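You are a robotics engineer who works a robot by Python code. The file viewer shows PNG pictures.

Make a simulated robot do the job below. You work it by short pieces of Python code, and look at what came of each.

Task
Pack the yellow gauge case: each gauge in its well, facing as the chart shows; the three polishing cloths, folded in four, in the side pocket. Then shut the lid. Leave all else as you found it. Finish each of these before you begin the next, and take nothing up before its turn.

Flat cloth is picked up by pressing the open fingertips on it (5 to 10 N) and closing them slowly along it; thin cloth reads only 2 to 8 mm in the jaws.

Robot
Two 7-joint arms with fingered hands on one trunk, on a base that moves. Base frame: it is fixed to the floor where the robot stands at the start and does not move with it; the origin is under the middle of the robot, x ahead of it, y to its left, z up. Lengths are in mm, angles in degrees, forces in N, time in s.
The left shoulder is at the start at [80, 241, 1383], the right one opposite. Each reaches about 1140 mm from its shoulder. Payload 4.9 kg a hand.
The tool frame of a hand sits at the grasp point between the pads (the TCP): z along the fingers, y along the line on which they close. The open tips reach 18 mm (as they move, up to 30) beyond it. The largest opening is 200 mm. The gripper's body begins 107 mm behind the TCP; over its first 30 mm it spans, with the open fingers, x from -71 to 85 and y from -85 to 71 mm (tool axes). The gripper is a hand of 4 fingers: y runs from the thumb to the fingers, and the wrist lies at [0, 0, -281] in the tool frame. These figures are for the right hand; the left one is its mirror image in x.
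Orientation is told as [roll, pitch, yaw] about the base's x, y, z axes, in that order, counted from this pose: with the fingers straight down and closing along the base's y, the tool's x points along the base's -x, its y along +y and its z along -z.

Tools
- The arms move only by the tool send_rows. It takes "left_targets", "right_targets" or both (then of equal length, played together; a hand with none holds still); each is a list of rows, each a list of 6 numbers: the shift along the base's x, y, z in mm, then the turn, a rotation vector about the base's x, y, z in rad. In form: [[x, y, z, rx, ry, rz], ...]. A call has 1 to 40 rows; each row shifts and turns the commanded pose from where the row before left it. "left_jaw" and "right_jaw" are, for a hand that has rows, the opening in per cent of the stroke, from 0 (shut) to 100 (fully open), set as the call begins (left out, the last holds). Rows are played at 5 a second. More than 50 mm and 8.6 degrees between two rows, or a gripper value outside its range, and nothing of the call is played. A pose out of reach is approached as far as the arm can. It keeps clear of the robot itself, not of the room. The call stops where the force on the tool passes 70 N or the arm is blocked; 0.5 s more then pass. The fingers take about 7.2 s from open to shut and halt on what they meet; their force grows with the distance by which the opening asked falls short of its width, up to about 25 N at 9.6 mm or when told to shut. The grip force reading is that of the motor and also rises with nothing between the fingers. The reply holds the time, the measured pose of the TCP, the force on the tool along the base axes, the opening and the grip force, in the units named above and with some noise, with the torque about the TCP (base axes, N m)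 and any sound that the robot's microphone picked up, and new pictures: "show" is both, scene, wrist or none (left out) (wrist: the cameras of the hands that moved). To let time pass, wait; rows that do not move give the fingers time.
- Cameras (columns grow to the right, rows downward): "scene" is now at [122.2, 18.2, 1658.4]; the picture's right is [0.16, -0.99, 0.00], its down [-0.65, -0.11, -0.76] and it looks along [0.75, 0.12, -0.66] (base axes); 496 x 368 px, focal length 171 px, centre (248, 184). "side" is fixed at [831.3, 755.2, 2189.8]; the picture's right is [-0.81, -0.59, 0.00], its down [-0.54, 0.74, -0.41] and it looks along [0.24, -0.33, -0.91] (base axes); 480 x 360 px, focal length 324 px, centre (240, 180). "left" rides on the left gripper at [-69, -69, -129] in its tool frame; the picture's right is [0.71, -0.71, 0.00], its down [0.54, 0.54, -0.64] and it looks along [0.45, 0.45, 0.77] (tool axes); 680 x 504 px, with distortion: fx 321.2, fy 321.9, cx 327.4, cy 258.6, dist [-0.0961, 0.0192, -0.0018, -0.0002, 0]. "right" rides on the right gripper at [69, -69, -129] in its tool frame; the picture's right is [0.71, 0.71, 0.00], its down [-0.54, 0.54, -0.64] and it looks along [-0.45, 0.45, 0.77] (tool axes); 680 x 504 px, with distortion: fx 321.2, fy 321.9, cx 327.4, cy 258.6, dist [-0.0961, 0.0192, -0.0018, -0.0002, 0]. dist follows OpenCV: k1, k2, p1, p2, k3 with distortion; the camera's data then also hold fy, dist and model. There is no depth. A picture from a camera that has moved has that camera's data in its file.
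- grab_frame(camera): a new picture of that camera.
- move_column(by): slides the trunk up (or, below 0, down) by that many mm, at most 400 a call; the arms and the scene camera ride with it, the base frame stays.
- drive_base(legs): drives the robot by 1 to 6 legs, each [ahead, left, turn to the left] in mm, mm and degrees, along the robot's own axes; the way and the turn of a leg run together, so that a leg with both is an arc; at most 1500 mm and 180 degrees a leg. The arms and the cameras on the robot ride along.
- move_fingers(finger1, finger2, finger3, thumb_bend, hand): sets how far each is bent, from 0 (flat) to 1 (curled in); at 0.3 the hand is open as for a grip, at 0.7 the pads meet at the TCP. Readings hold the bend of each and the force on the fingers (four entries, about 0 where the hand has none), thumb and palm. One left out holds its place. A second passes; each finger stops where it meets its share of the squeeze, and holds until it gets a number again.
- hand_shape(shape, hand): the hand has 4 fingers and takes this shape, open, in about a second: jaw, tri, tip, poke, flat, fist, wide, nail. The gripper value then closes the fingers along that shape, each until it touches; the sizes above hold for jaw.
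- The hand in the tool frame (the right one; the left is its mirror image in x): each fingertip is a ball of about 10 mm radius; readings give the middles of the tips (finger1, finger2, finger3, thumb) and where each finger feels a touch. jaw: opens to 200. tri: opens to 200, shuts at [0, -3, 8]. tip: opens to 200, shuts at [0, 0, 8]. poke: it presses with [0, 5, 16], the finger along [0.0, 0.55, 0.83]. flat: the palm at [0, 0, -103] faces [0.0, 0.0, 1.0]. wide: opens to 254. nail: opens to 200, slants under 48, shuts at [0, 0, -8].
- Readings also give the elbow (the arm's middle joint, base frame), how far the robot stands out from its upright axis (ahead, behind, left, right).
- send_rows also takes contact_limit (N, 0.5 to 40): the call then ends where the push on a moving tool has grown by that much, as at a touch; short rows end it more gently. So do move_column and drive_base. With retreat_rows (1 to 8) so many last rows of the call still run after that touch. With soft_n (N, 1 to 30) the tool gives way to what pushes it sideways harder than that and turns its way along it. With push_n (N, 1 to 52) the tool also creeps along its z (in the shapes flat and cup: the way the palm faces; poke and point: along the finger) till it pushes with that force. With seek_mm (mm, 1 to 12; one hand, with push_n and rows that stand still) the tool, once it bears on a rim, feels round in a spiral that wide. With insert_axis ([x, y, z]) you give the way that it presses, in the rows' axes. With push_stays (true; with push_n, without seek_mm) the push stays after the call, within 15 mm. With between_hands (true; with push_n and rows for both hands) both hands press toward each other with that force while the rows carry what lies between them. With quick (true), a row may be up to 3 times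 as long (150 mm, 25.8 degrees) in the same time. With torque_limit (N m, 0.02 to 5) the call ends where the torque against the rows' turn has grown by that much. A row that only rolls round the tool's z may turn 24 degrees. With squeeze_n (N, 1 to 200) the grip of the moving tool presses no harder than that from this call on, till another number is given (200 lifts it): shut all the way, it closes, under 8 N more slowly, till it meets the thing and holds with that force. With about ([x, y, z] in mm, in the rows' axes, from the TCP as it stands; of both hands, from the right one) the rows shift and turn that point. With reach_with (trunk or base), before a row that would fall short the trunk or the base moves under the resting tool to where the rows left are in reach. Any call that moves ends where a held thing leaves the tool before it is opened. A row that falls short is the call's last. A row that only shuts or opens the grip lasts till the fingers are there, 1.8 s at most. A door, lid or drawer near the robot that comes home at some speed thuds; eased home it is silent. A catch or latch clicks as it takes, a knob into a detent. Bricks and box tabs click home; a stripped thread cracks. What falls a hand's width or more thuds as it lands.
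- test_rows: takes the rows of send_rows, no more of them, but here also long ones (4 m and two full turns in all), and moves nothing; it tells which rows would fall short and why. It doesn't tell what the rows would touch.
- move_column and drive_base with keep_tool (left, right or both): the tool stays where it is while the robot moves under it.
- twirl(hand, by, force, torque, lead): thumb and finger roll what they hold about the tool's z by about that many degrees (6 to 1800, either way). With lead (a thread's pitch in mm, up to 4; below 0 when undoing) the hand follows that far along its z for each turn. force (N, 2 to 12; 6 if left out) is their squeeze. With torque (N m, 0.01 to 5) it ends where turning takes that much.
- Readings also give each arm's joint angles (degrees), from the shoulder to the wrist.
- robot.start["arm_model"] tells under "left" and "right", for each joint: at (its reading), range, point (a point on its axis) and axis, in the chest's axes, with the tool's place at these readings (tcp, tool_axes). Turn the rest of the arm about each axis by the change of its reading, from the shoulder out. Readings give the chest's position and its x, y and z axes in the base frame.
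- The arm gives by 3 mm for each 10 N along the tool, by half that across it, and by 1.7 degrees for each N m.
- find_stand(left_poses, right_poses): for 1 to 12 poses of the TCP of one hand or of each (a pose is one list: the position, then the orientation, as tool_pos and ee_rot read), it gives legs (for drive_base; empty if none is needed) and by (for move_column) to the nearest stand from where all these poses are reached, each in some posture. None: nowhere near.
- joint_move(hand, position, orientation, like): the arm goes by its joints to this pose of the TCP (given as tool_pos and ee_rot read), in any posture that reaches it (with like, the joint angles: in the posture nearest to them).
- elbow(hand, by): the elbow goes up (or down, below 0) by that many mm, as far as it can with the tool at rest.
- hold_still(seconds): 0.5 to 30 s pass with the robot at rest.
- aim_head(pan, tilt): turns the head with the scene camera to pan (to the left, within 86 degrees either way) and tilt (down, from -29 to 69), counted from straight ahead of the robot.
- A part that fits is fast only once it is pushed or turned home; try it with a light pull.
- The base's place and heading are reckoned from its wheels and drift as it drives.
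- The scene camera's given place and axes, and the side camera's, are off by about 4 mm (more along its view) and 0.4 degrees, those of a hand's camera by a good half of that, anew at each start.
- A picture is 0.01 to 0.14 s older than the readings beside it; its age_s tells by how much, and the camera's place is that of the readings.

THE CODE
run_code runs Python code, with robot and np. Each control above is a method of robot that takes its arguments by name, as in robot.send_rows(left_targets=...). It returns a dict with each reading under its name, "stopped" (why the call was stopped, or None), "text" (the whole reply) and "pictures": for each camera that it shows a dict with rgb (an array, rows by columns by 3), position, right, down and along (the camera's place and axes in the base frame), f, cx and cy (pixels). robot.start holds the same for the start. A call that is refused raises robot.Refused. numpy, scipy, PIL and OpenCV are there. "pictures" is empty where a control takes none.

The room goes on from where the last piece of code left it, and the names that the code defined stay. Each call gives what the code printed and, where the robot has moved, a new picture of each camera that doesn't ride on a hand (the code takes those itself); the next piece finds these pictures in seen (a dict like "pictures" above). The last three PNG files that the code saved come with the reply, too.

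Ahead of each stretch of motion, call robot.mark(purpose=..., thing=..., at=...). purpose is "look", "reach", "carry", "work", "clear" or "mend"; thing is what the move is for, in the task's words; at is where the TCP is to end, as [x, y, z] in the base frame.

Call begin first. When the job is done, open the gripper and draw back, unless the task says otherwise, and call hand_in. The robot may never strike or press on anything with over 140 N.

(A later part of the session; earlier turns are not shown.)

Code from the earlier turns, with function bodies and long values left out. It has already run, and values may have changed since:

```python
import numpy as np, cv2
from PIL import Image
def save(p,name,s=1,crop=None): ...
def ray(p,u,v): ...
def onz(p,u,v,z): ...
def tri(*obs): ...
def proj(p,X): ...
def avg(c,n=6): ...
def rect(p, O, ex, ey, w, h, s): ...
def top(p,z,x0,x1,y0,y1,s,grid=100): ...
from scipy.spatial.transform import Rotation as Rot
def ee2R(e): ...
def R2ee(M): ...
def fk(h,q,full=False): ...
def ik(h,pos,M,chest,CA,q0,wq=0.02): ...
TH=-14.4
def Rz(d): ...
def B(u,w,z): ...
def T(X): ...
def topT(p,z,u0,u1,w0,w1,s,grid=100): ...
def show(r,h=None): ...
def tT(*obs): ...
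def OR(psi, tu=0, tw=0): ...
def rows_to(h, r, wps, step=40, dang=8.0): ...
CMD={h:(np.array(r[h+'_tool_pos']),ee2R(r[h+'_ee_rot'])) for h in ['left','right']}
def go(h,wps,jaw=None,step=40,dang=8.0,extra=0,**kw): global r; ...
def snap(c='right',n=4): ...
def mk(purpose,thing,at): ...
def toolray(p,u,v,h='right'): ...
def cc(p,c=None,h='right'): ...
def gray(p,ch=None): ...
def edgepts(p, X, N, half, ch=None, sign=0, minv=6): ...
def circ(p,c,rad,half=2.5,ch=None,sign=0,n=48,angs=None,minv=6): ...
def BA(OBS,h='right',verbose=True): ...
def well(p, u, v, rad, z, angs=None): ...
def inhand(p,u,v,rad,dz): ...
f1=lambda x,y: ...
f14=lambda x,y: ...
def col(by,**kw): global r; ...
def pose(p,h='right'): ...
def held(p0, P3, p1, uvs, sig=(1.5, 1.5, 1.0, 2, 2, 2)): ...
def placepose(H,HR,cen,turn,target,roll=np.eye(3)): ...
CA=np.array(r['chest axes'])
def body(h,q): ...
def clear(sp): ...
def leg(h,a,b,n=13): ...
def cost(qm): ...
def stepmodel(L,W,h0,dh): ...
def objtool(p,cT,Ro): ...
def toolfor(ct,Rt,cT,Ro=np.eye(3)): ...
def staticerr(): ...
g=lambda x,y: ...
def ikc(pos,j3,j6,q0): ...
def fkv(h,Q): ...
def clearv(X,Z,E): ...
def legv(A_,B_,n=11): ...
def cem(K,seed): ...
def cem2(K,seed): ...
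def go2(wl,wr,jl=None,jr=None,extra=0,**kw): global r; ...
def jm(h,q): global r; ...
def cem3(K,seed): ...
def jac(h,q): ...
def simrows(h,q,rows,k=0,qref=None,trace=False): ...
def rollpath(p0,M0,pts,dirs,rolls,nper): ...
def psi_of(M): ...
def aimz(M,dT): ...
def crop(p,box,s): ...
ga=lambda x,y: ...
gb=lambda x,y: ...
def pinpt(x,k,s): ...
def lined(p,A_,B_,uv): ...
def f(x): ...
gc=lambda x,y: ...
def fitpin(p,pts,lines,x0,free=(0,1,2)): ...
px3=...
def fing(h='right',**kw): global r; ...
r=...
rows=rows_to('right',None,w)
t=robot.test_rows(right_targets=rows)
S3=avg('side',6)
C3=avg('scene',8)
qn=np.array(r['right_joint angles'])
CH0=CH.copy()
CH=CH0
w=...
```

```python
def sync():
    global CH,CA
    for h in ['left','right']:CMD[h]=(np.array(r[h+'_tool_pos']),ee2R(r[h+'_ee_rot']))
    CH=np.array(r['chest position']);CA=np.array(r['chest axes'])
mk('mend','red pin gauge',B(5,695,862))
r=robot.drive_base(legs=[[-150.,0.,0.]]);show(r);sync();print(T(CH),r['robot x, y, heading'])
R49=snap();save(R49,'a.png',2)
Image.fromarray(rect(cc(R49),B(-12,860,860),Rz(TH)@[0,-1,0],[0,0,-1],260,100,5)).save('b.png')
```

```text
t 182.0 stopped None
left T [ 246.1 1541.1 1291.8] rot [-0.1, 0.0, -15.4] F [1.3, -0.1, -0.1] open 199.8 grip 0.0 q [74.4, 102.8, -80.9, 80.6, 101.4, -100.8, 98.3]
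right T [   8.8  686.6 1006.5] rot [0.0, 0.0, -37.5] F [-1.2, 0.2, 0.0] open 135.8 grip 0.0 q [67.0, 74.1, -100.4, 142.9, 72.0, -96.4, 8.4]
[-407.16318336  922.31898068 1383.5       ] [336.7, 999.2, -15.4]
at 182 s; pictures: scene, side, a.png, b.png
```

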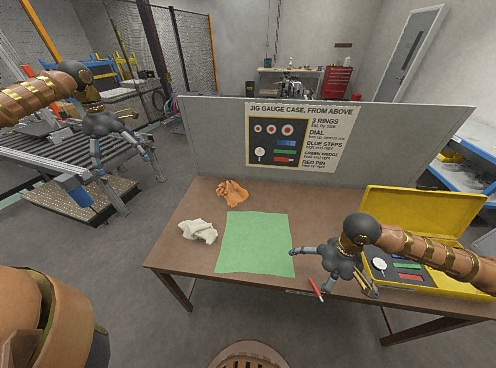

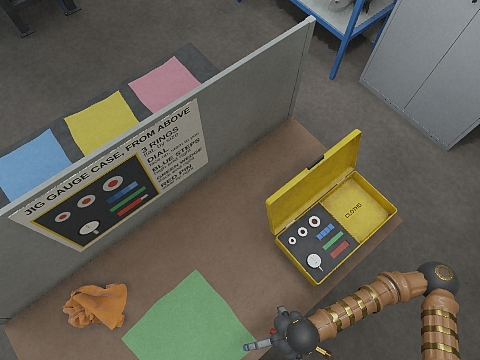

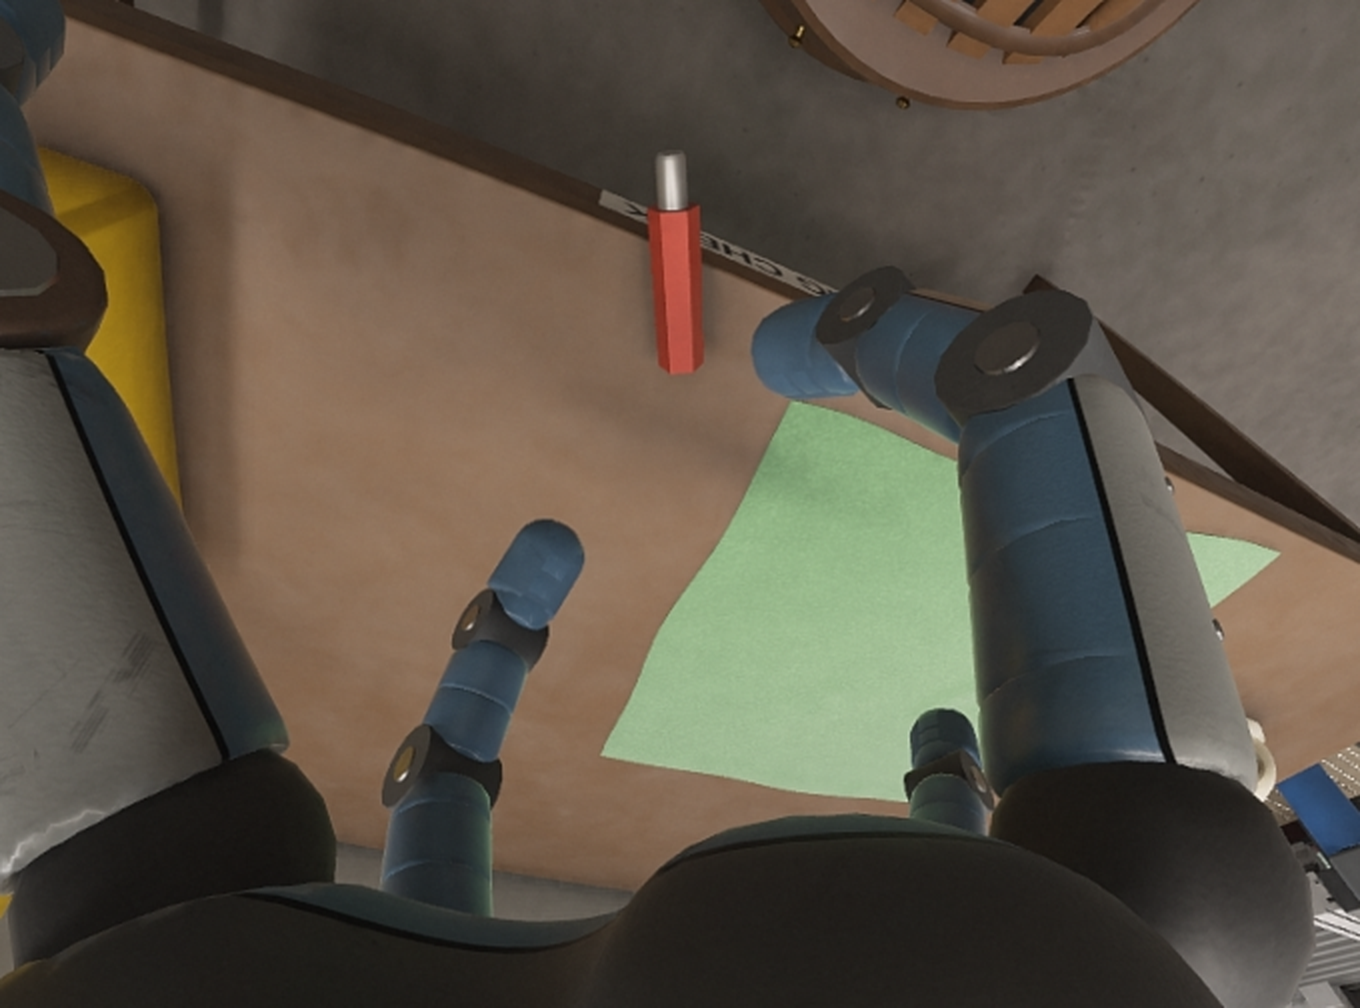

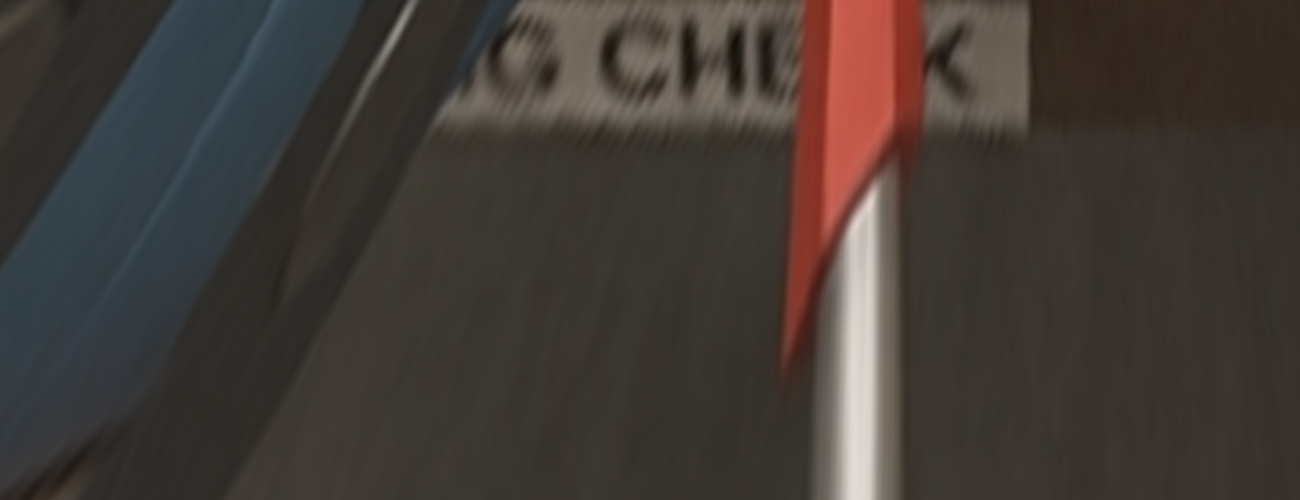

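```python
Image.fromarray(crop(R49,(305,65,375,195),8)).save('a.png')
q=cc(R49)
print('edge',[T(onz(q,u/2,v/2,852.6)).round(1) for u,v in [(300,113),(598,218),(750,282)]])
print('green NR',T(onz(q,792/2,401/2,853)))
```

```text
edge [array([ -1.5, 533.3, 852.6]), array([ -4.7, 656. , 852.6]), array([ -4.1, 727.4, 852.6])]
green NR [ 41.48969006 774.28997523 853.        ]
at 182 s; pictures: a.png
```

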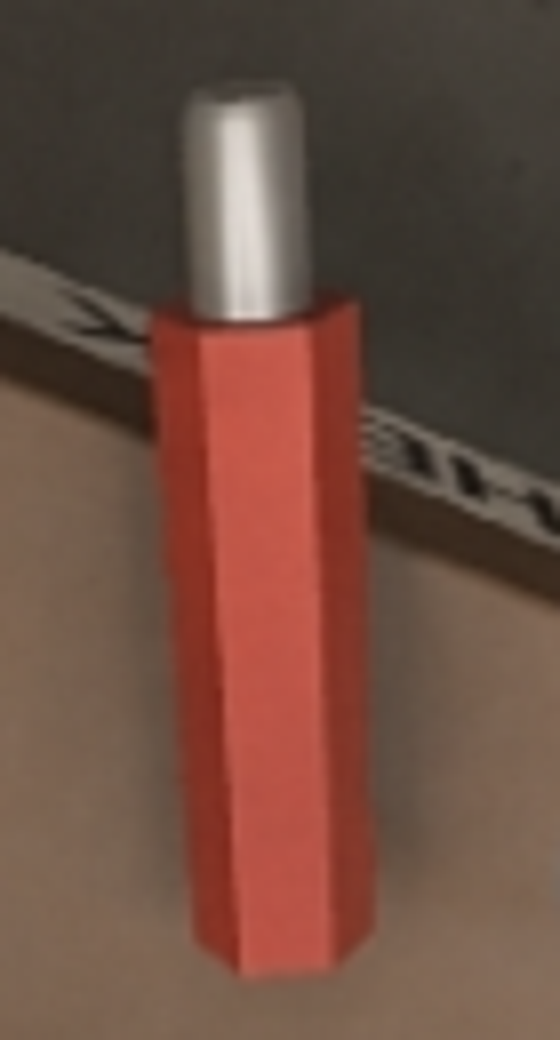

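```python
gd=lambda x,y:np.array([305+x/8,65+y/8])
x0=px3.copy();x0[:3]=[40,706,205]
px4=fitpin(R49,[(0,0,gd(378,927)),(1,0,gd(334,972)),(2,0,gd(239,976)),(3,0,gd(192,936)),(0,1,gd(359,300)),(1,1,gd(309,324)),(2,1,gd(196,328)),(3,1,gd(149,308))],[],x0,(0,1,2,4))
a=np.radians(px4[2]);axp=np.array([np.cos(a),np.sin(a),0]);c0=np.array([px4[0],px4[1],0]);print(c0+axp*32,c0+axp*40)
r=robot.hand_shape(shape='nail',hand='right');print(r['right_fingertips'],r['right_bend'])
gp=c0+axp*33;MP=OR(px4[2]-360)
w=[(B(gp[0]+20,gp[1],960),OR(-100)),(B(gp[0],gp[1],915),MP)]
t=robot.test_rows(right_targets=rows_to('right',None,w+[(B(gp[0],gp[1],860),MP)]));print(t['text']);print(simrows('right',r['right_joint angles'],rows_to('right',None,w)).round())
if t['text'].startswith('every'):
    go('right',w,jaw=16,extra=2,squeeze_n=200)
    R50=snap();save(R50,'a.png',2)
```

```text
[ 39.94 712.7  205.87  10.28  69.78 852.71] 0.76
[ 11.14768843 698.73642989   0.        ] [  3.9496347  695.24529505   0.        ]
[[139.6, 0.4, -8.6], [-0.5, 109.6, 7.4], [-140.2, -0.1, -8.8], [0.2, -109.5, 7.7]] [0.0, 0.3, 0.0, 0.3]
every row is in reach
right fingertips at the last pose, as now bent (base frame): [[826.0, 706.0, 868.0], [711.0, 570.0, 851.0], [552.0, 650.0, 868.0], [667.0, 786.0, 851.0]]
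[  76.   45. -105.  137.   48. -114.  121.]
t 187.0 stopped None
right T [ 11.5 698.6 914.6] rot [0.0, -0.2, -168.7] F [1.4, -1.1, 1.0] open 32.0 grip 0.1 q [70.4, 60.3, -109.5, 137.3, 56.1, -99.6, 132.5]
  err [ 1.3  0.3 -0.4] 0.27 elbow [-176.  329. 1151.] tips [[145.9, 0.3, -12.8], [0.4, 25.3, -8.0], [-147.0, 0.1, -13.9], [-0.1, -25.8, -7.6]] bend [0.0, 0.69, 0.0, 0.59] ff [0.1, 0.1, 0.1, 0.0, 0.1, 0.0]
   ["right joints allow a turn about the tool's z of: [50.0, -340.0]"]
at 187 s; pictures: scene, side, a.png
```

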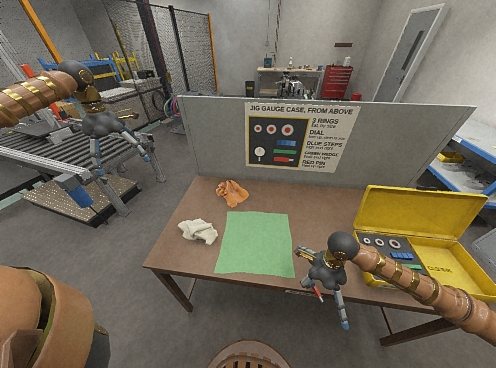

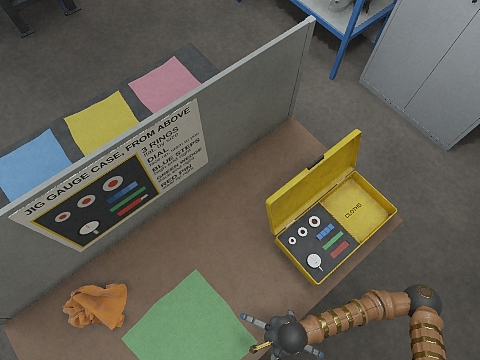

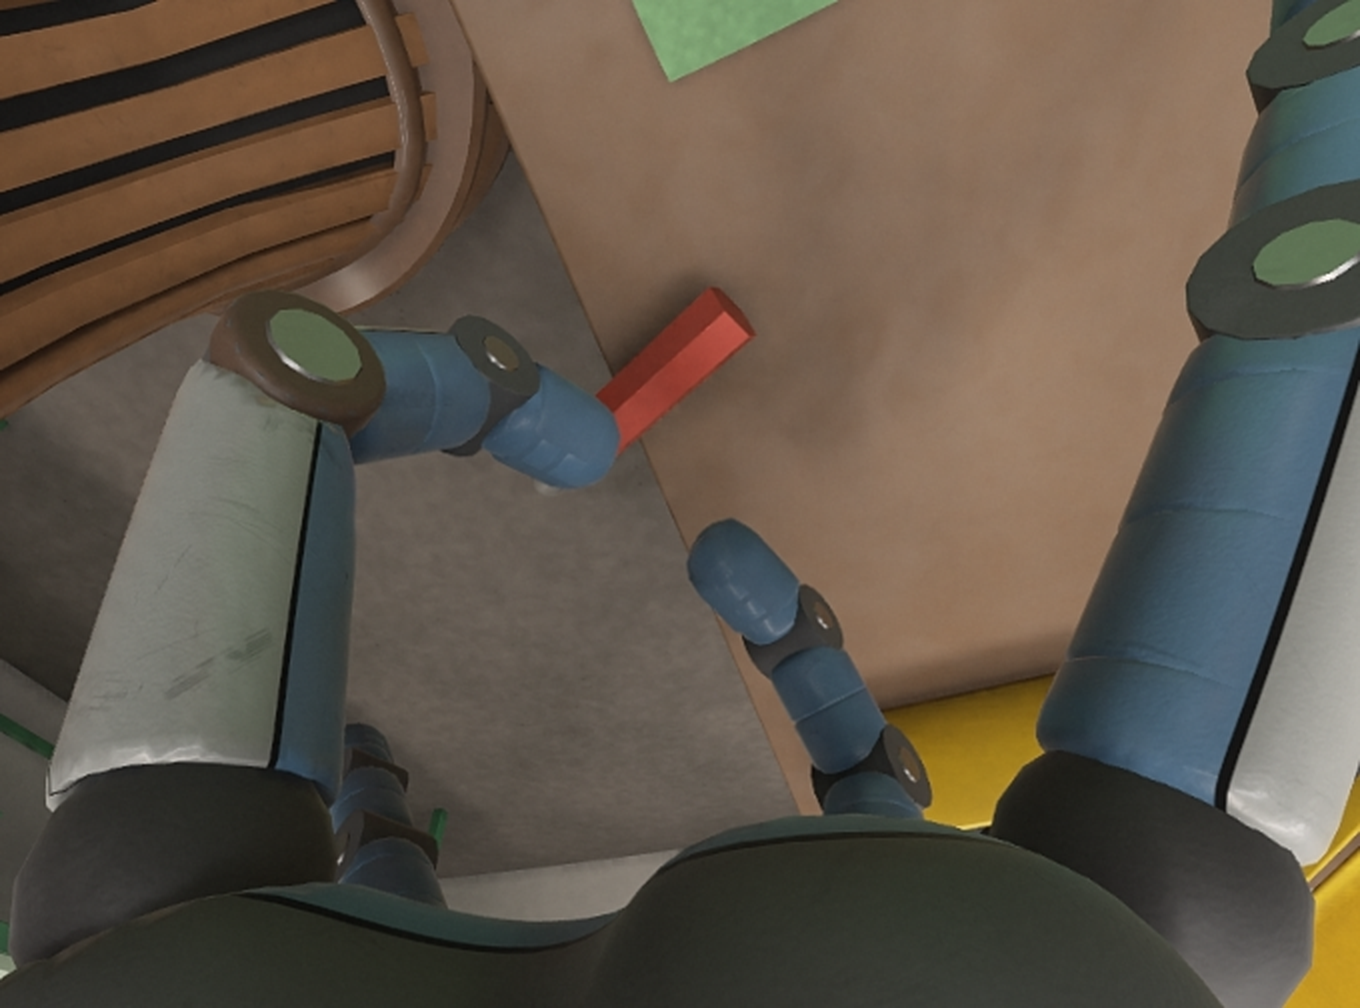

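```python
q=cc(R50)
print('edge',[T(onz(q,u/2,v/2,852.6)).round(1) for u,v in [(470,40),(560,250),(607,362),(665,500),(780,775)]])
print('green NR',T(onz(q,669/2,83/2,853)),tT((q,669/2,83/2),(cc(R49),792/2,401/2)))
Image.fromarray(crop(R50,(285,135,385,235),8)).save('a.png')
for u,v in [(315,345),(500,353)]:
    o,d=toolray(R50,u/2,v/2);print('thumb',(o+d*(12-o[0])/d[0]).round(1))
```

```text
edge [array([ -2.7, 800. , 852.6]), array([ -2.9, 744.7, 852.6]), array([ -3.3, 707. , 852.6]), array([ -3.9, 647.1, 852.6]), array([ -6.1, 424.8, 852.6])]
green NR [ 40.46157041 774.26276345 853.        ] (array([ 40.8, 774.1, 854. ]), [0.4, 0.4])
thumb [ 12.  -76.6 -51.4]
thumb [ 12.  -53.3 -20.2]
at 187 s; pictures: a.png
```

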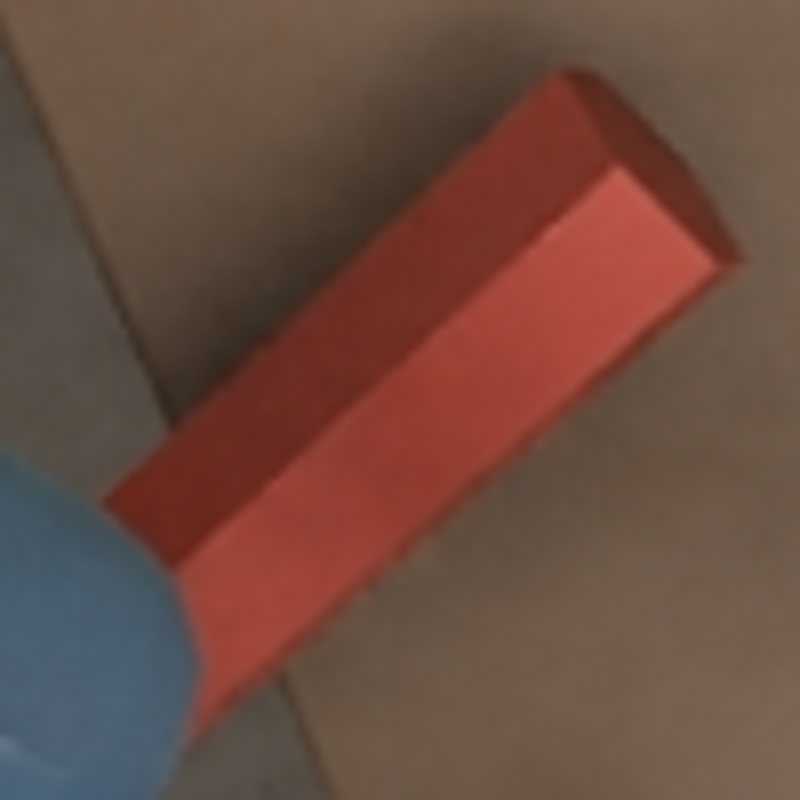

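```python
ge=lambda x,y:np.array([285+x/8,135+y/8])
px5=fitpin(R50,[(0,0,ge(563,68)),(1,0,ge(619,163)),(2,0,ge(719,266)),(3,0,ge(746,262))],[(0,ge(100,503)),(1,ge(173,570)),(3,ge(187,746))],px4)
a=np.radians(px5[2]);axp=np.array([np.cos(a),np.sin(a),0]);gp=np.array([px5[0],px5[1],0])+axp*30.5;print(gp)
de,dR=staticerr();de[2]=0;MP=OR(px5[2]-360)
go('right',[(B(gp[0],gp[1],875)-de,MP,14),(B(gp[0],gp[1],858)-de,MP,5)],contact_limit=6)
R51=snap();save(R51,'a.png',3,(180,100,500,330))
```

```text
[ 40.05 713.72 205.82  10.28  69.78 852.71] 0.37
[ 12.59825121 700.43383554   0.        ]
t 189.8 stopped None
right T [ 12.3 700.  857.4] rot [0.0, -0.2, -168.6] F [1.3, -0.7, 1.1] open 32.0 grip 0.0 q [71.6, 58.5, -116.2, 132.6, 50.1, -94.5, 130.1]
  err [ 1.  -0.1 -0.6] 0.2 elbow [-189.  334. 1134.] tips [[145.9, 0.3, -12.8], [0.4, 25.3, -8.0], [-147.0, 0.1, -13.9], [-0.1, -25.8, -7.6]] bend [0.0, 0.69, 0.0, 0.59] ff [0.0, 0.0, 0.1, 0.0, 0.0, 0.0]
   ["right joints allow a turn about the tool's z of: [60.0, -340.0]"]
at 190 s; pictures: scene, side, a.png
```

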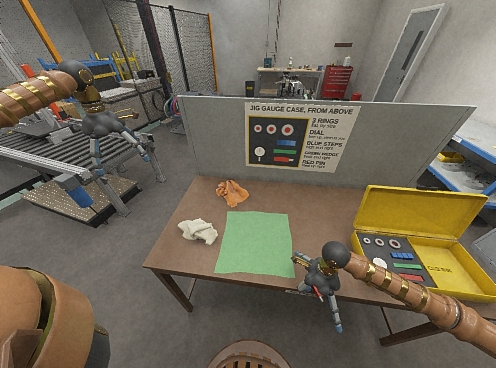

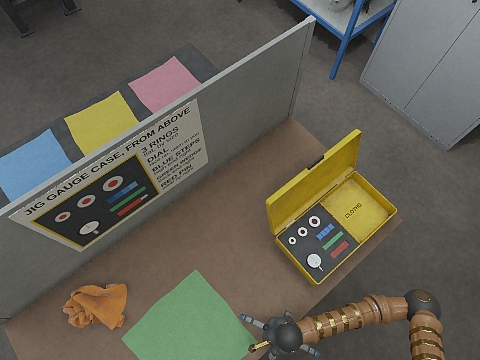

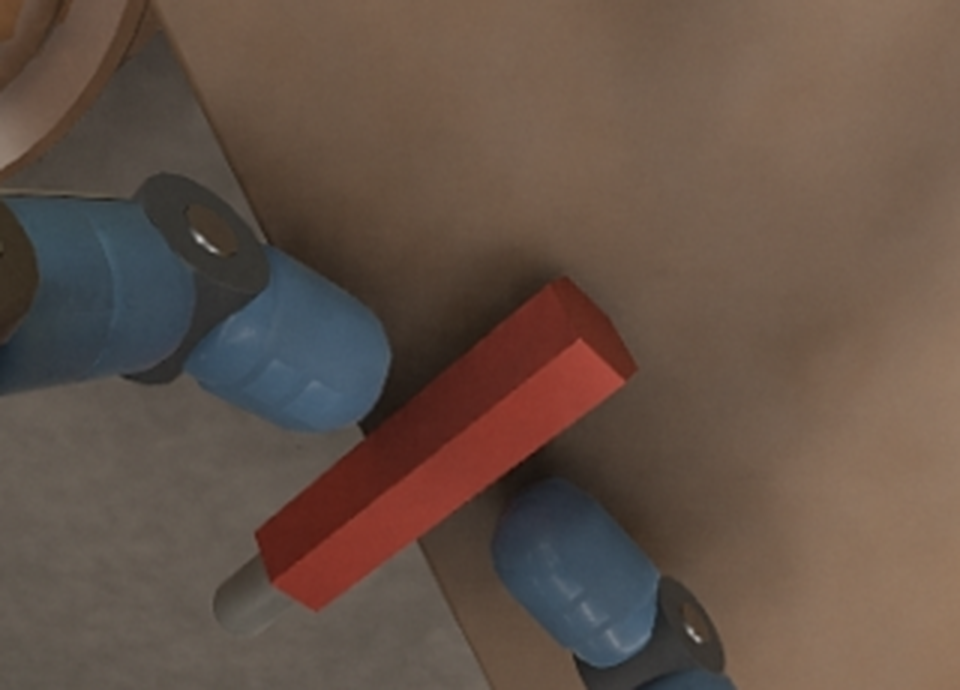

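```python
def touch(h='right'):print([l for l in r['text'].split('\n') if h+'_touch' in l])
go('right',[CMD['right']],push_n=3,extra=3);touch()
go('right',[CMD['right']],push_n=3,jaw=0,squeeze_n=6,extra=7);touch()
R52=snap();save(R52,'a.png',3,(180,100,500,330))
```

```text
t 191.1 stopped None
right T [ 11.7 700.2 855.9] rot [0.0, -0.2, -168.6] F [0.4, -0.6, 1.9] open 32.0 grip 0.1 q [71.7, 58.4, -116.4, 132.6, 49.9, -94.3, 130.1]
  err [ 0.4  0.1 -2.1] 0.2 elbow [-189.  335. 1134.] tips [[145.9, 0.3, -12.8], [0.4, 25.3, -8.0], [-147.0, 0.1, -13.9], [-0.1, -25.8, -7.6]] bend [0.0, 0.69, 0.0, 0.59] ff [0.0, 0.0, 0.0, 0.1, 0.0, 0.0]
   ["right joints allow a turn about the tool's z of: [60.0, -340.0]"]
[]
t 194.0 stopped None
right T [ 12.4 699.9 857.2] rot [0.0, 0.2, -168.6] F [1.0, -0.2, 3.1] open 14.1 grip 4.9 q [72.0, 58.5, -116.4, 132.8, 49.6, -94.1, 129.9]
  err [ 0.7 -0.3  1.3] 0.4 elbow [-191.  334. 1134.] tips [[127.8, -0.4, 0.2], [-0.2, 17.2, -9.3], [-124.6, 0.4, 1.0], [-0.4, -16.3, -7.6]] bend [0.17, 0.73, 0.2, 0.62] ff [1.7, 3.5, 0.0, 0.1, 3.2, 0.0]
   ["right joints allow a turn about the tool's z of: [60.0, -340.0]"]
['right_touch: [[128.2, -1.0, 7.7], [0.6, 10.2, -2.6], -, [0.4, -8.9, -4.1]]']
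at 194 s; pictures: scene, side, a.png
```

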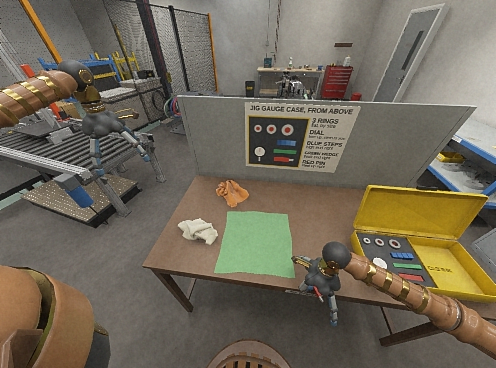

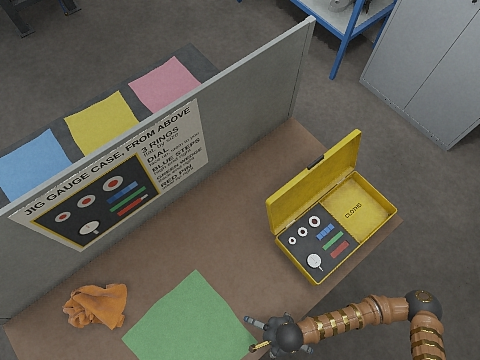

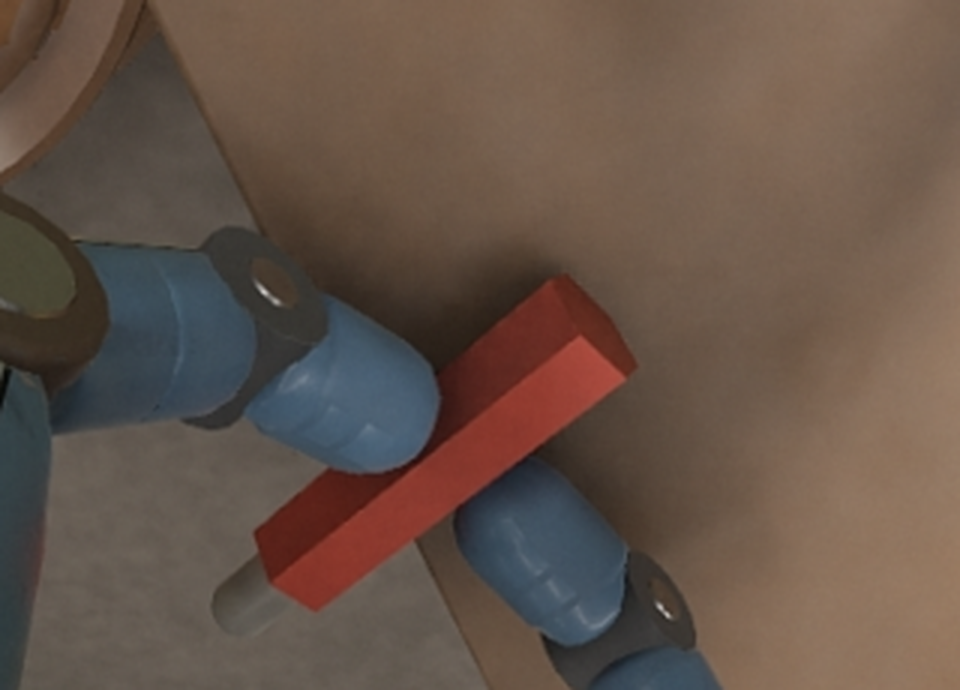

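```python
# lean about the pinch line so that finger1 (over the bench) rises
MPt=Rot.from_rotvec(MP[:,1]*np.radians(5)).as_matrix()@MP
if MPt[2,0]<0:MPt=Rot.from_rotvec(MP[:,1]*np.radians(-5)).as_matrix()@MP
print(MPt[2,0])
p1=B(gp[0],gp[1],857)-de-MPt[:,0]*0-np.r_[(-8*MPt[:,2])[:2],0]
go('right',[(p1,MPt)],jaw=16,extra=3,dang=2)
go('right',[(p1+[0,0,-4],MPt,1.5)],contact_limit=6);touch()
go('right',[CMD['right']],push_n=5,extra=3);touch()
R53=snap();save(R53,'a.png',3,(180,100,500,330))
```

```text
0.08715574274765822
t 195.5 stopped None
right T [ 11.6 700.2 856.2] rot [0.2, 4.5, -168.6] F [1.5, 0.4, -1.6] open 32.0 grip 0.0 q [75.2, 58.7, -119.1, 135.1, 45.3, -90.8, 129.6]
  err [-0.3 -0.2 -0.8] 0.54 elbow [-212.  327. 1134.] tips [[144.4, -0.3, -13.1], [-0.3, 25.7, -8.3], [-144.3, -0.2, -12.6], [0.0, -24.6, -8.3]] bend [0.0, 0.7, 0.0, 0.58] ff [0.0, 0.0, 0.0, 0.0, 0.1, 0.0]
   ["right joints allow a turn about the tool's z of: [80.0, -350.0]"]
t 196.4 stopped None
right T [ 11.8 700.1 851.9] rot [0.2, 4.5, -168.6] F [0.9, -0.6, 1.1] open 32.0 grip 0.0 q [75.3, 58.5, -119.6, 134.7, 44.9, -90.4, 129.4]
  err [-0.2 -0.3 -1.1] 0.54 elbow [-213.  327. 1133.] tips [[144.4, -0.3, -13.1], [-0.3, 25.7, -8.3], [-146.8, 0.0, -13.8], [0.0, -24.6, -8.3]] bend [0.0, 0.7, 0.0, 0.58] ff [0.1, 0.1, 0.0, 0.0, 0.0, 0.1]
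   ["right joints allow a turn about the tool's z of: [80.0, -350.0]"]
[]
t 197.6 stopped None
right T [ 11.8 700.4 851. ] rot [0.2, 4.5, -168.6] F [0.4, -1.3, 4.1] open 32.5 grip 0.1 q [75.3, 58.4, -119.7, 134.6, 44.8, -90.4, 129.4]
  err [-0.2  0.  -2. ] 0.54 elbow [-212.  328. 1132.] tips [[144.4, -0.3, -13.1], [0.2, 25.3, -8.6], [-146.8, 0.0, -13.8], [0.0, -24.6, -8.3]] bend [0.0, 0.7, 0.0, 0.58] ff [0.0, 2.4, 0.1, 0.1, 1.2, 0.1]
   ["right joints allow a turn about the tool's z of: [80.0, -350.0]"]
['right_touch: [-, [-5.9, 18.9, 1.5], -, [-5.6, -20.4, 0.5]]']
at 198 s; pictures: scene, side, a.png
```

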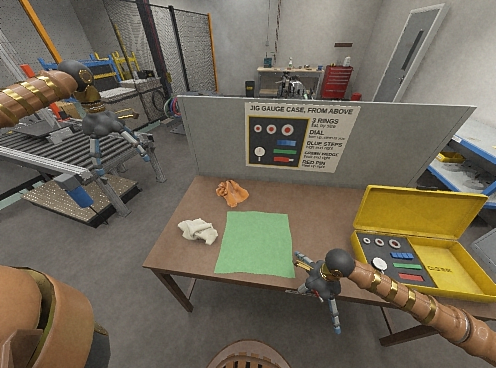

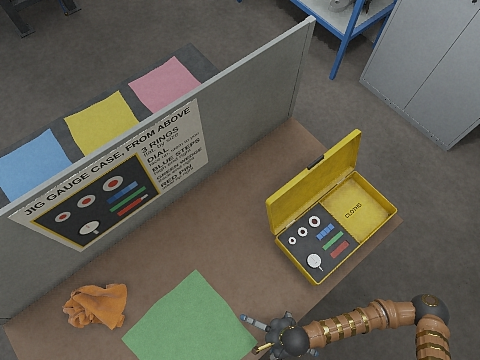

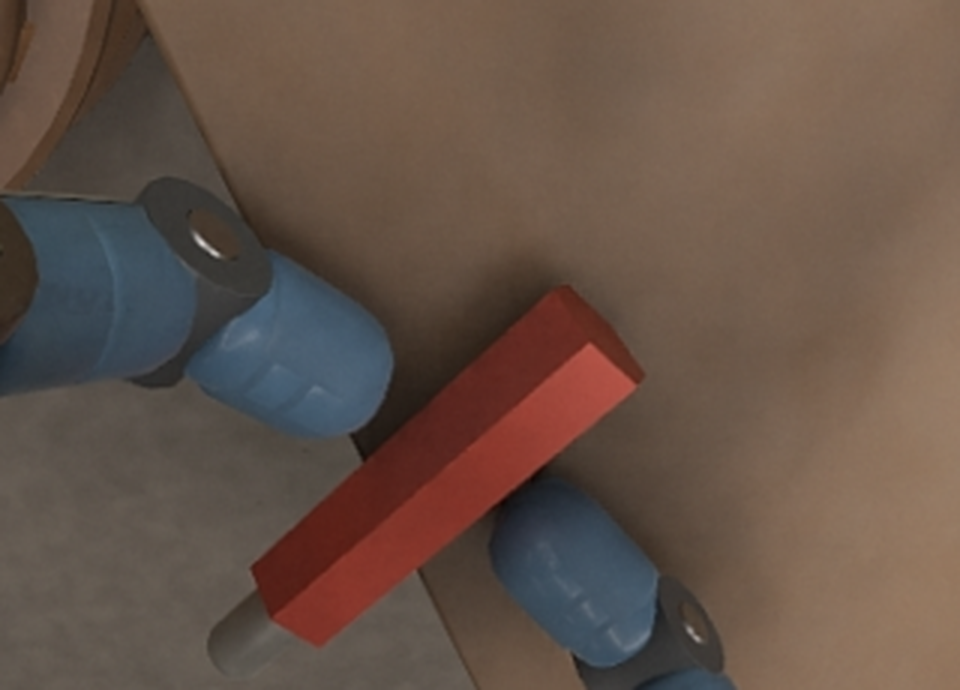

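```python
go('right',[CMD['right']],push_n=4,jaw=0,squeeze_n=9,extra=6);touch()
R54=snap();save(R54,'b.png',3,(180,100,500,330))
```

```text
t 200.6 stopped None
right T [ 12.3 700.8 849.7] rot [0.0, 5.2, -168.6] F [0.7, -0.1, 4.9] open 20.2 grip 8.5 q [75.9, 58.4, -120.1, 134.7, 44.1, -89.5, 129.1]
  err [ 0.5  0.3 -1.3] 0.73 elbow [-216.  327. 1132.] tips [[120.6, 0.0, 2.5], [-0.4, 17.7, -10.5], [-116.1, 0.0, 5.9], [-0.1, -17.8, -10.8]] bend [0.23, 0.73, 0.26, 0.61] ff [2.3, 8.7, 0.0, 0.1, 9.2, 0.0]
   ["right joints allow a turn about the tool's z of: [70.0, -350.0]"]
['right_touch: [[119.5, -0.1, 11.2], [-0.4, 11.1, -7.8], -, [-1.0, -12.0, -7.0]]']
at 201 s; pictures: scene, side, b.png
```

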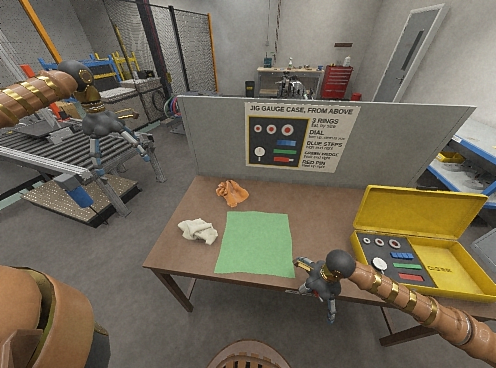

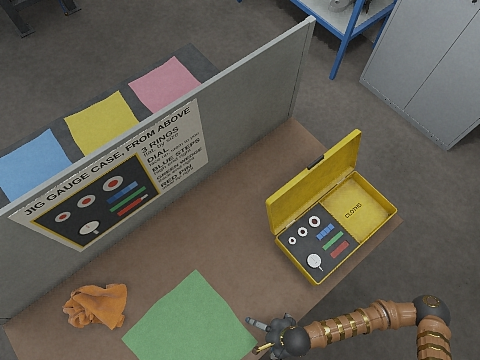

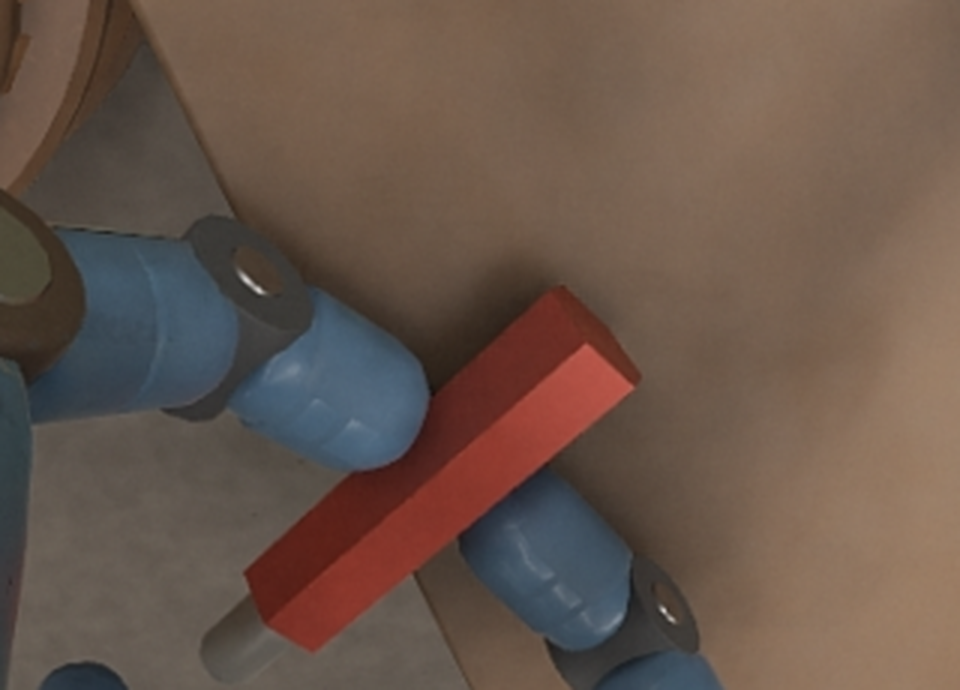

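```python
p0,M0=CMD['right'];dv=Rz(TH)@(-axp)
mk('carry','red pin gauge',B(85,318,925))
go('right',[(p0+dv*12+[0,0,2],M0,4),(p0+dv*35+[0,0,4],M0,8),(p0+dv*68+[0,0,9],M0,11)]);touch()
R55=snap();save(R55,'b.png',3,(180,100,500,330))
```

```text
t 203.2 stopped None
right T [ 73.3 730.6 856.2] rot [0.1, 4.6, -168.6] F [-1.6, 0.9, -0.5] open 19.7 grip 9.3 q [65.9, 56.1, -111.0, 127.2, 48.0, -92.1, 128.6]
  err [-0.2  0.2 -2.5] 0.61 elbow [-158.  360. 1122.] tips [[114.5, 0.3, 6.2], [0.2, 17.8, -9.4], [-116.1, 0.0, 5.9], [0.3, -17.9, -8.7]] bend [0.27, 0.73, 0.26, 0.61] ff [0.0, 5.8, 0.1, 0.0, 5.8, 0.0]
   ["right joints allow a turn about the tool's z of: [70.0, -340.0]"]
['right_touch: [-, [0.1, 9.6, -9.7], -, [0.2, -12.0, -7.6]]']
at 203 s; pictures: scene, side, b.png
```

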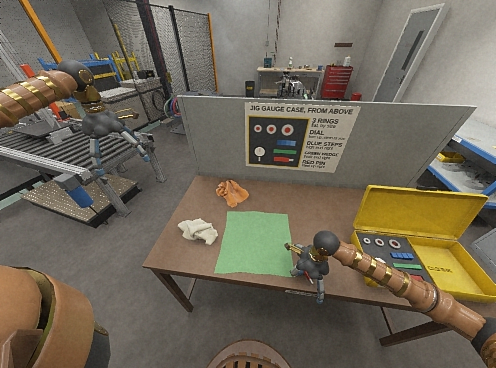

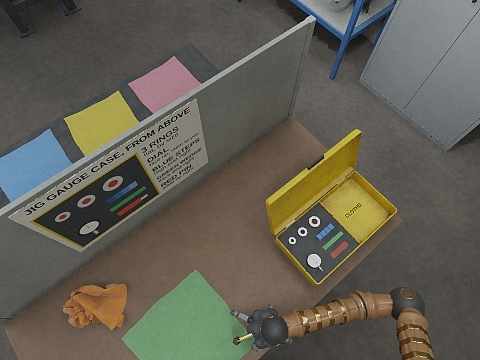

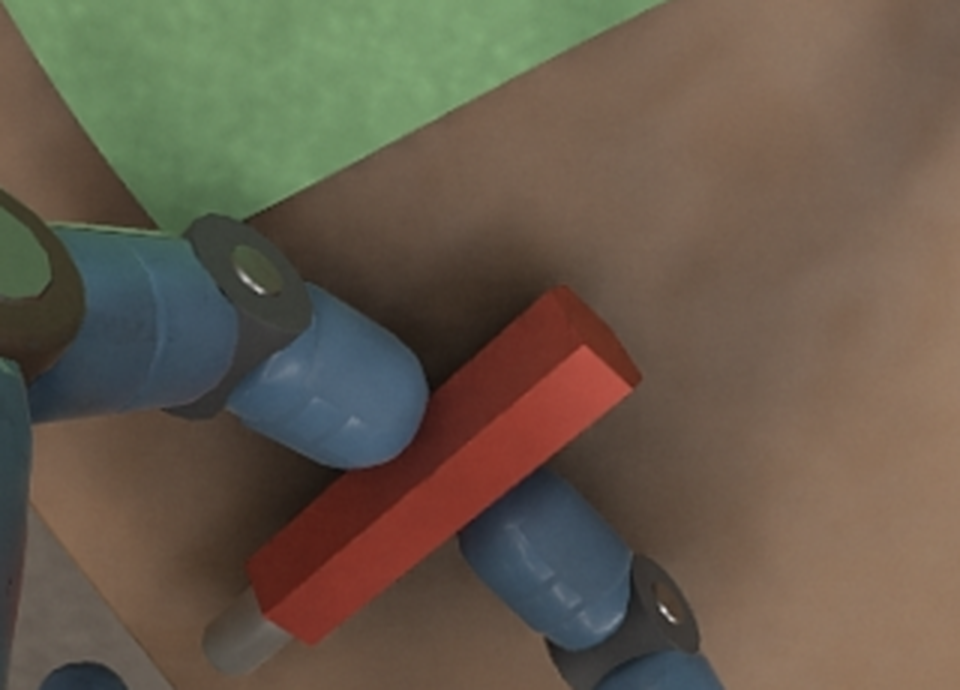

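```python
go('right',[(B(85,715,880),OR(-148),8)],dang=3);touch()
fing(finger1=0.0,finger3=0.0)
R56=snap();save(R56,'b.png',3,(180,100,500,330))
```

```text
t 204.7 stopped None
right T [ 84.5 714.4 878.1] rot [0.1, -0.4, -162.6] F [0.1, 2.1, -1.6] open 19.7 grip 9.1 q [62.4, 59.2, -106.2, 124.6, 55.9, -95.6, 122.2]
  err [-0.5 -0.6 -1.9] 0.46 elbow [-130.  358. 1145.] tips [[114.5, 0.3, 6.2], [0.2, 17.8, -9.4], [-116.1, 0.0, 5.9], [0.3, -17.9, -8.7]] bend [0.27, 0.73, 0.26, 0.61] ff [0.0, 5.8, 0.0, 0.0, 5.7, 0.0]
   ["right joints allow a turn about the tool's z of: [70.0, -320.0]"]
['right_touch: [-, [0.5, 9.7, -9.7], -, [0.5, -10.8, -6.6]]']
t 205.7 None tips [[128.1, 0.2, -0.9], [0.2, 17.8, -9.4], [-125.5, 0.3, 1.2], [0.3, -17.9, -8.7]] bend [0.18, 0.73, 0.2, 0.61] ff [0.0, 5.8, 0.2, 0.0, 5.8, 0.0] ['right_touch: [-, [0.5, 10.3, -8.9], -, [0.7, -10.8, -8.2]]']
at 206 s; pictures: scene, side, b.png
```

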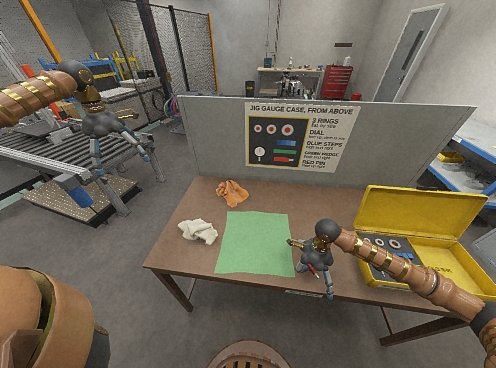

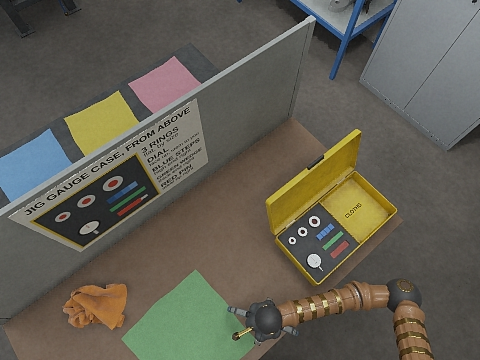

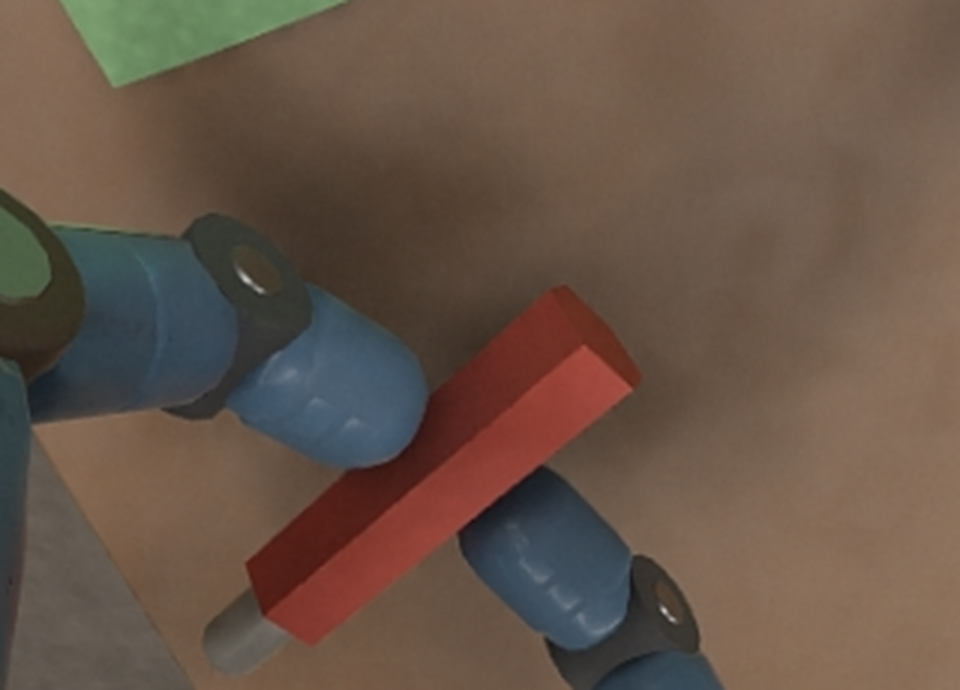

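```python
MPW=OR(-90,0,4.6)
print(MPW[2,0])
w=[(B(120,695,905),OR(-128),12),(B(130,640,950),OR(-100),15),(B(115,480,958),OR(-90),22),(B(88,323,950),MPW,20)]
rows=rows_to('right',None,w,dang=5);print(len(rows));t=robot.test_rows(right_targets=rows);print(t['text'])
if t['text'].startswith('every'):
    go('right',w,dang=5,extra=1);touch()
    R57=snap();save(R57,'a.png',2)
```

```text
0.08019892432885892
27
every row is in reach
right fingertips at the last pose, as now bent (base frame): [[701.0, 419.0, 958.0], [687.0, 290.0, 957.0], [639.0, 175.0, 937.0], [652.0, 299.0, 957.0]]
t 207.3 stopped stopped in row 6 (right hand): the held thing left the tool; the commanded pose is now the measured one
right T [120.9 686.9 908.9] rot [0.4, -0.5, -138.6] F [1.1, 0.8, -0.2] open 120.6 grip 0.0 q [60.6, 67.0, -103.6, 121.9, 63.1, -91.7, 97.0]
  err [ 32.9 363.9 -41.1] 34.58 elbow [-105.  338. 1201.] tips [[134.7, 0.3, -5.6], [0.1, 10.9, -12.3], [-129.6, -0.4, -2.5], [0.3, -14.0, -12.1]] bend [0.13, 0.76, 0.17, 0.62] ff [0.1, 0.0, 0.1, 0.0, 0.1, 0.0]
   ["right joints allow a turn about the tool's z of: [90.0, -280.0]", 'stopped in row 6 (right hand): the held thing left the tool; the commanded pose is now the measured one']
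[]
at 207 s; pictures: scene, side, a.png
```

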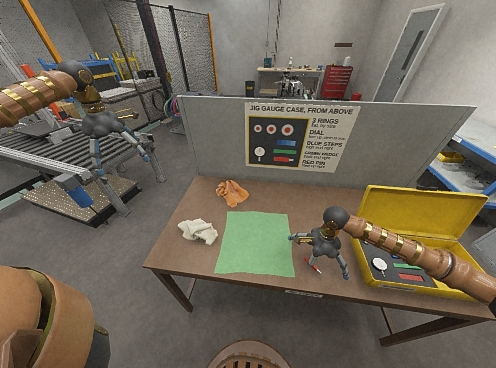

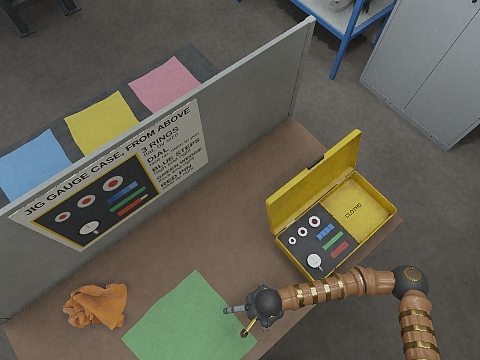

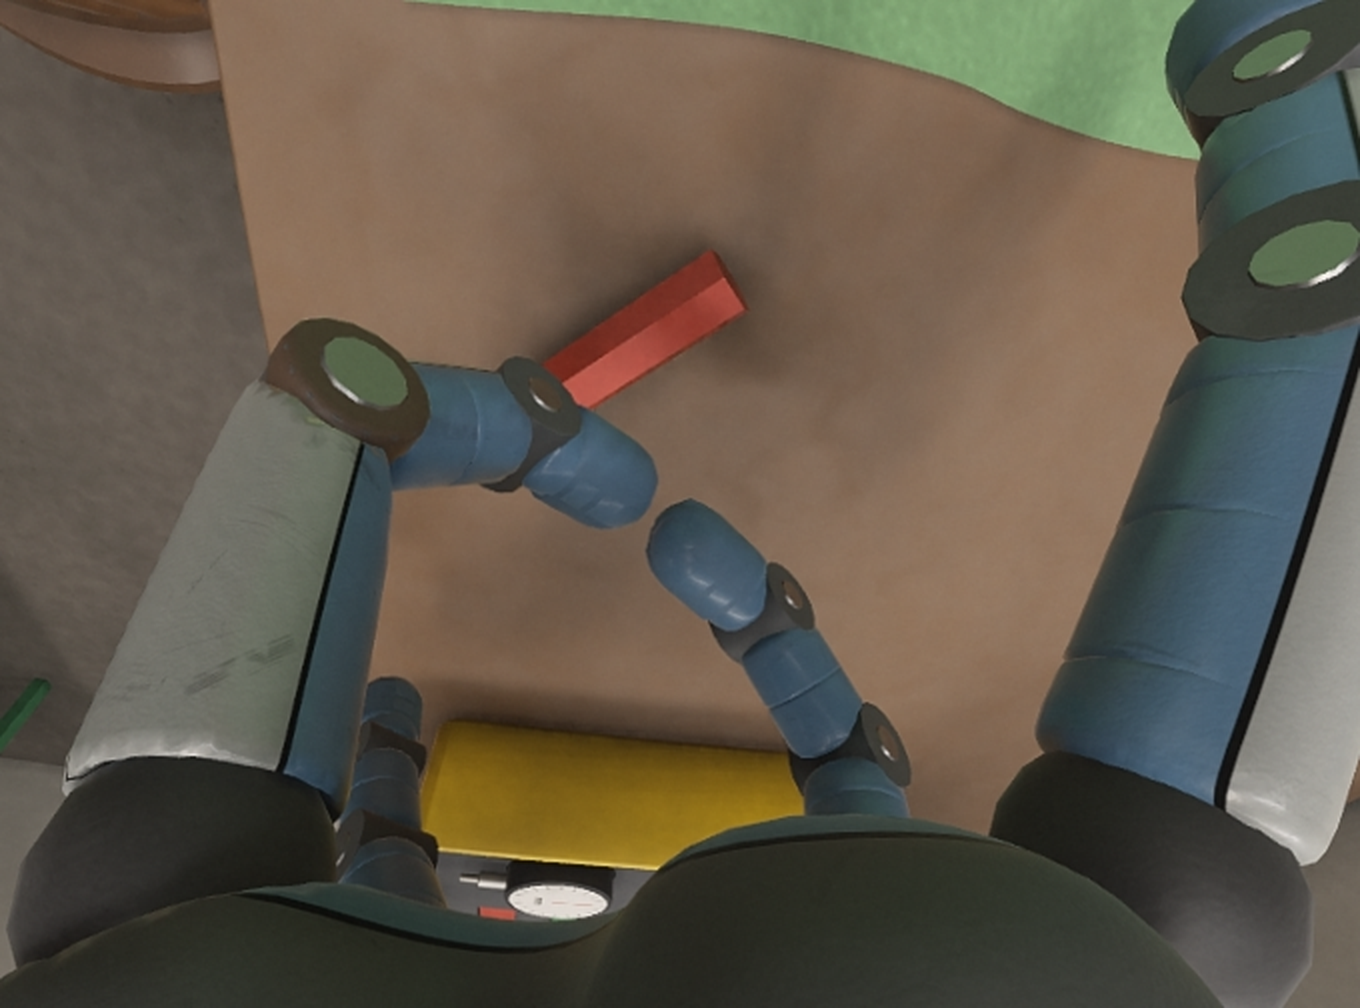

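```python
mk('mend','red pin gauge',B(100,690,869))
r=robot.hand_shape(shape='jaw',hand='right');print(r['right_fingertips'],r['right_bend'])
R58=snap();Image.fromarray(crop(R58,(235,115,385,235),7)).save('a.png')
```

```text
[[111.5, -0.1, 8.3], [0.6, 100.7, 11.3], [-110.1, -0.1, 7.6], [-0.3, -102.6, 9.9]] [0.29, 0.33, 0.3, 0.33]
at 208 s; pictures: scene, side, a.png
```

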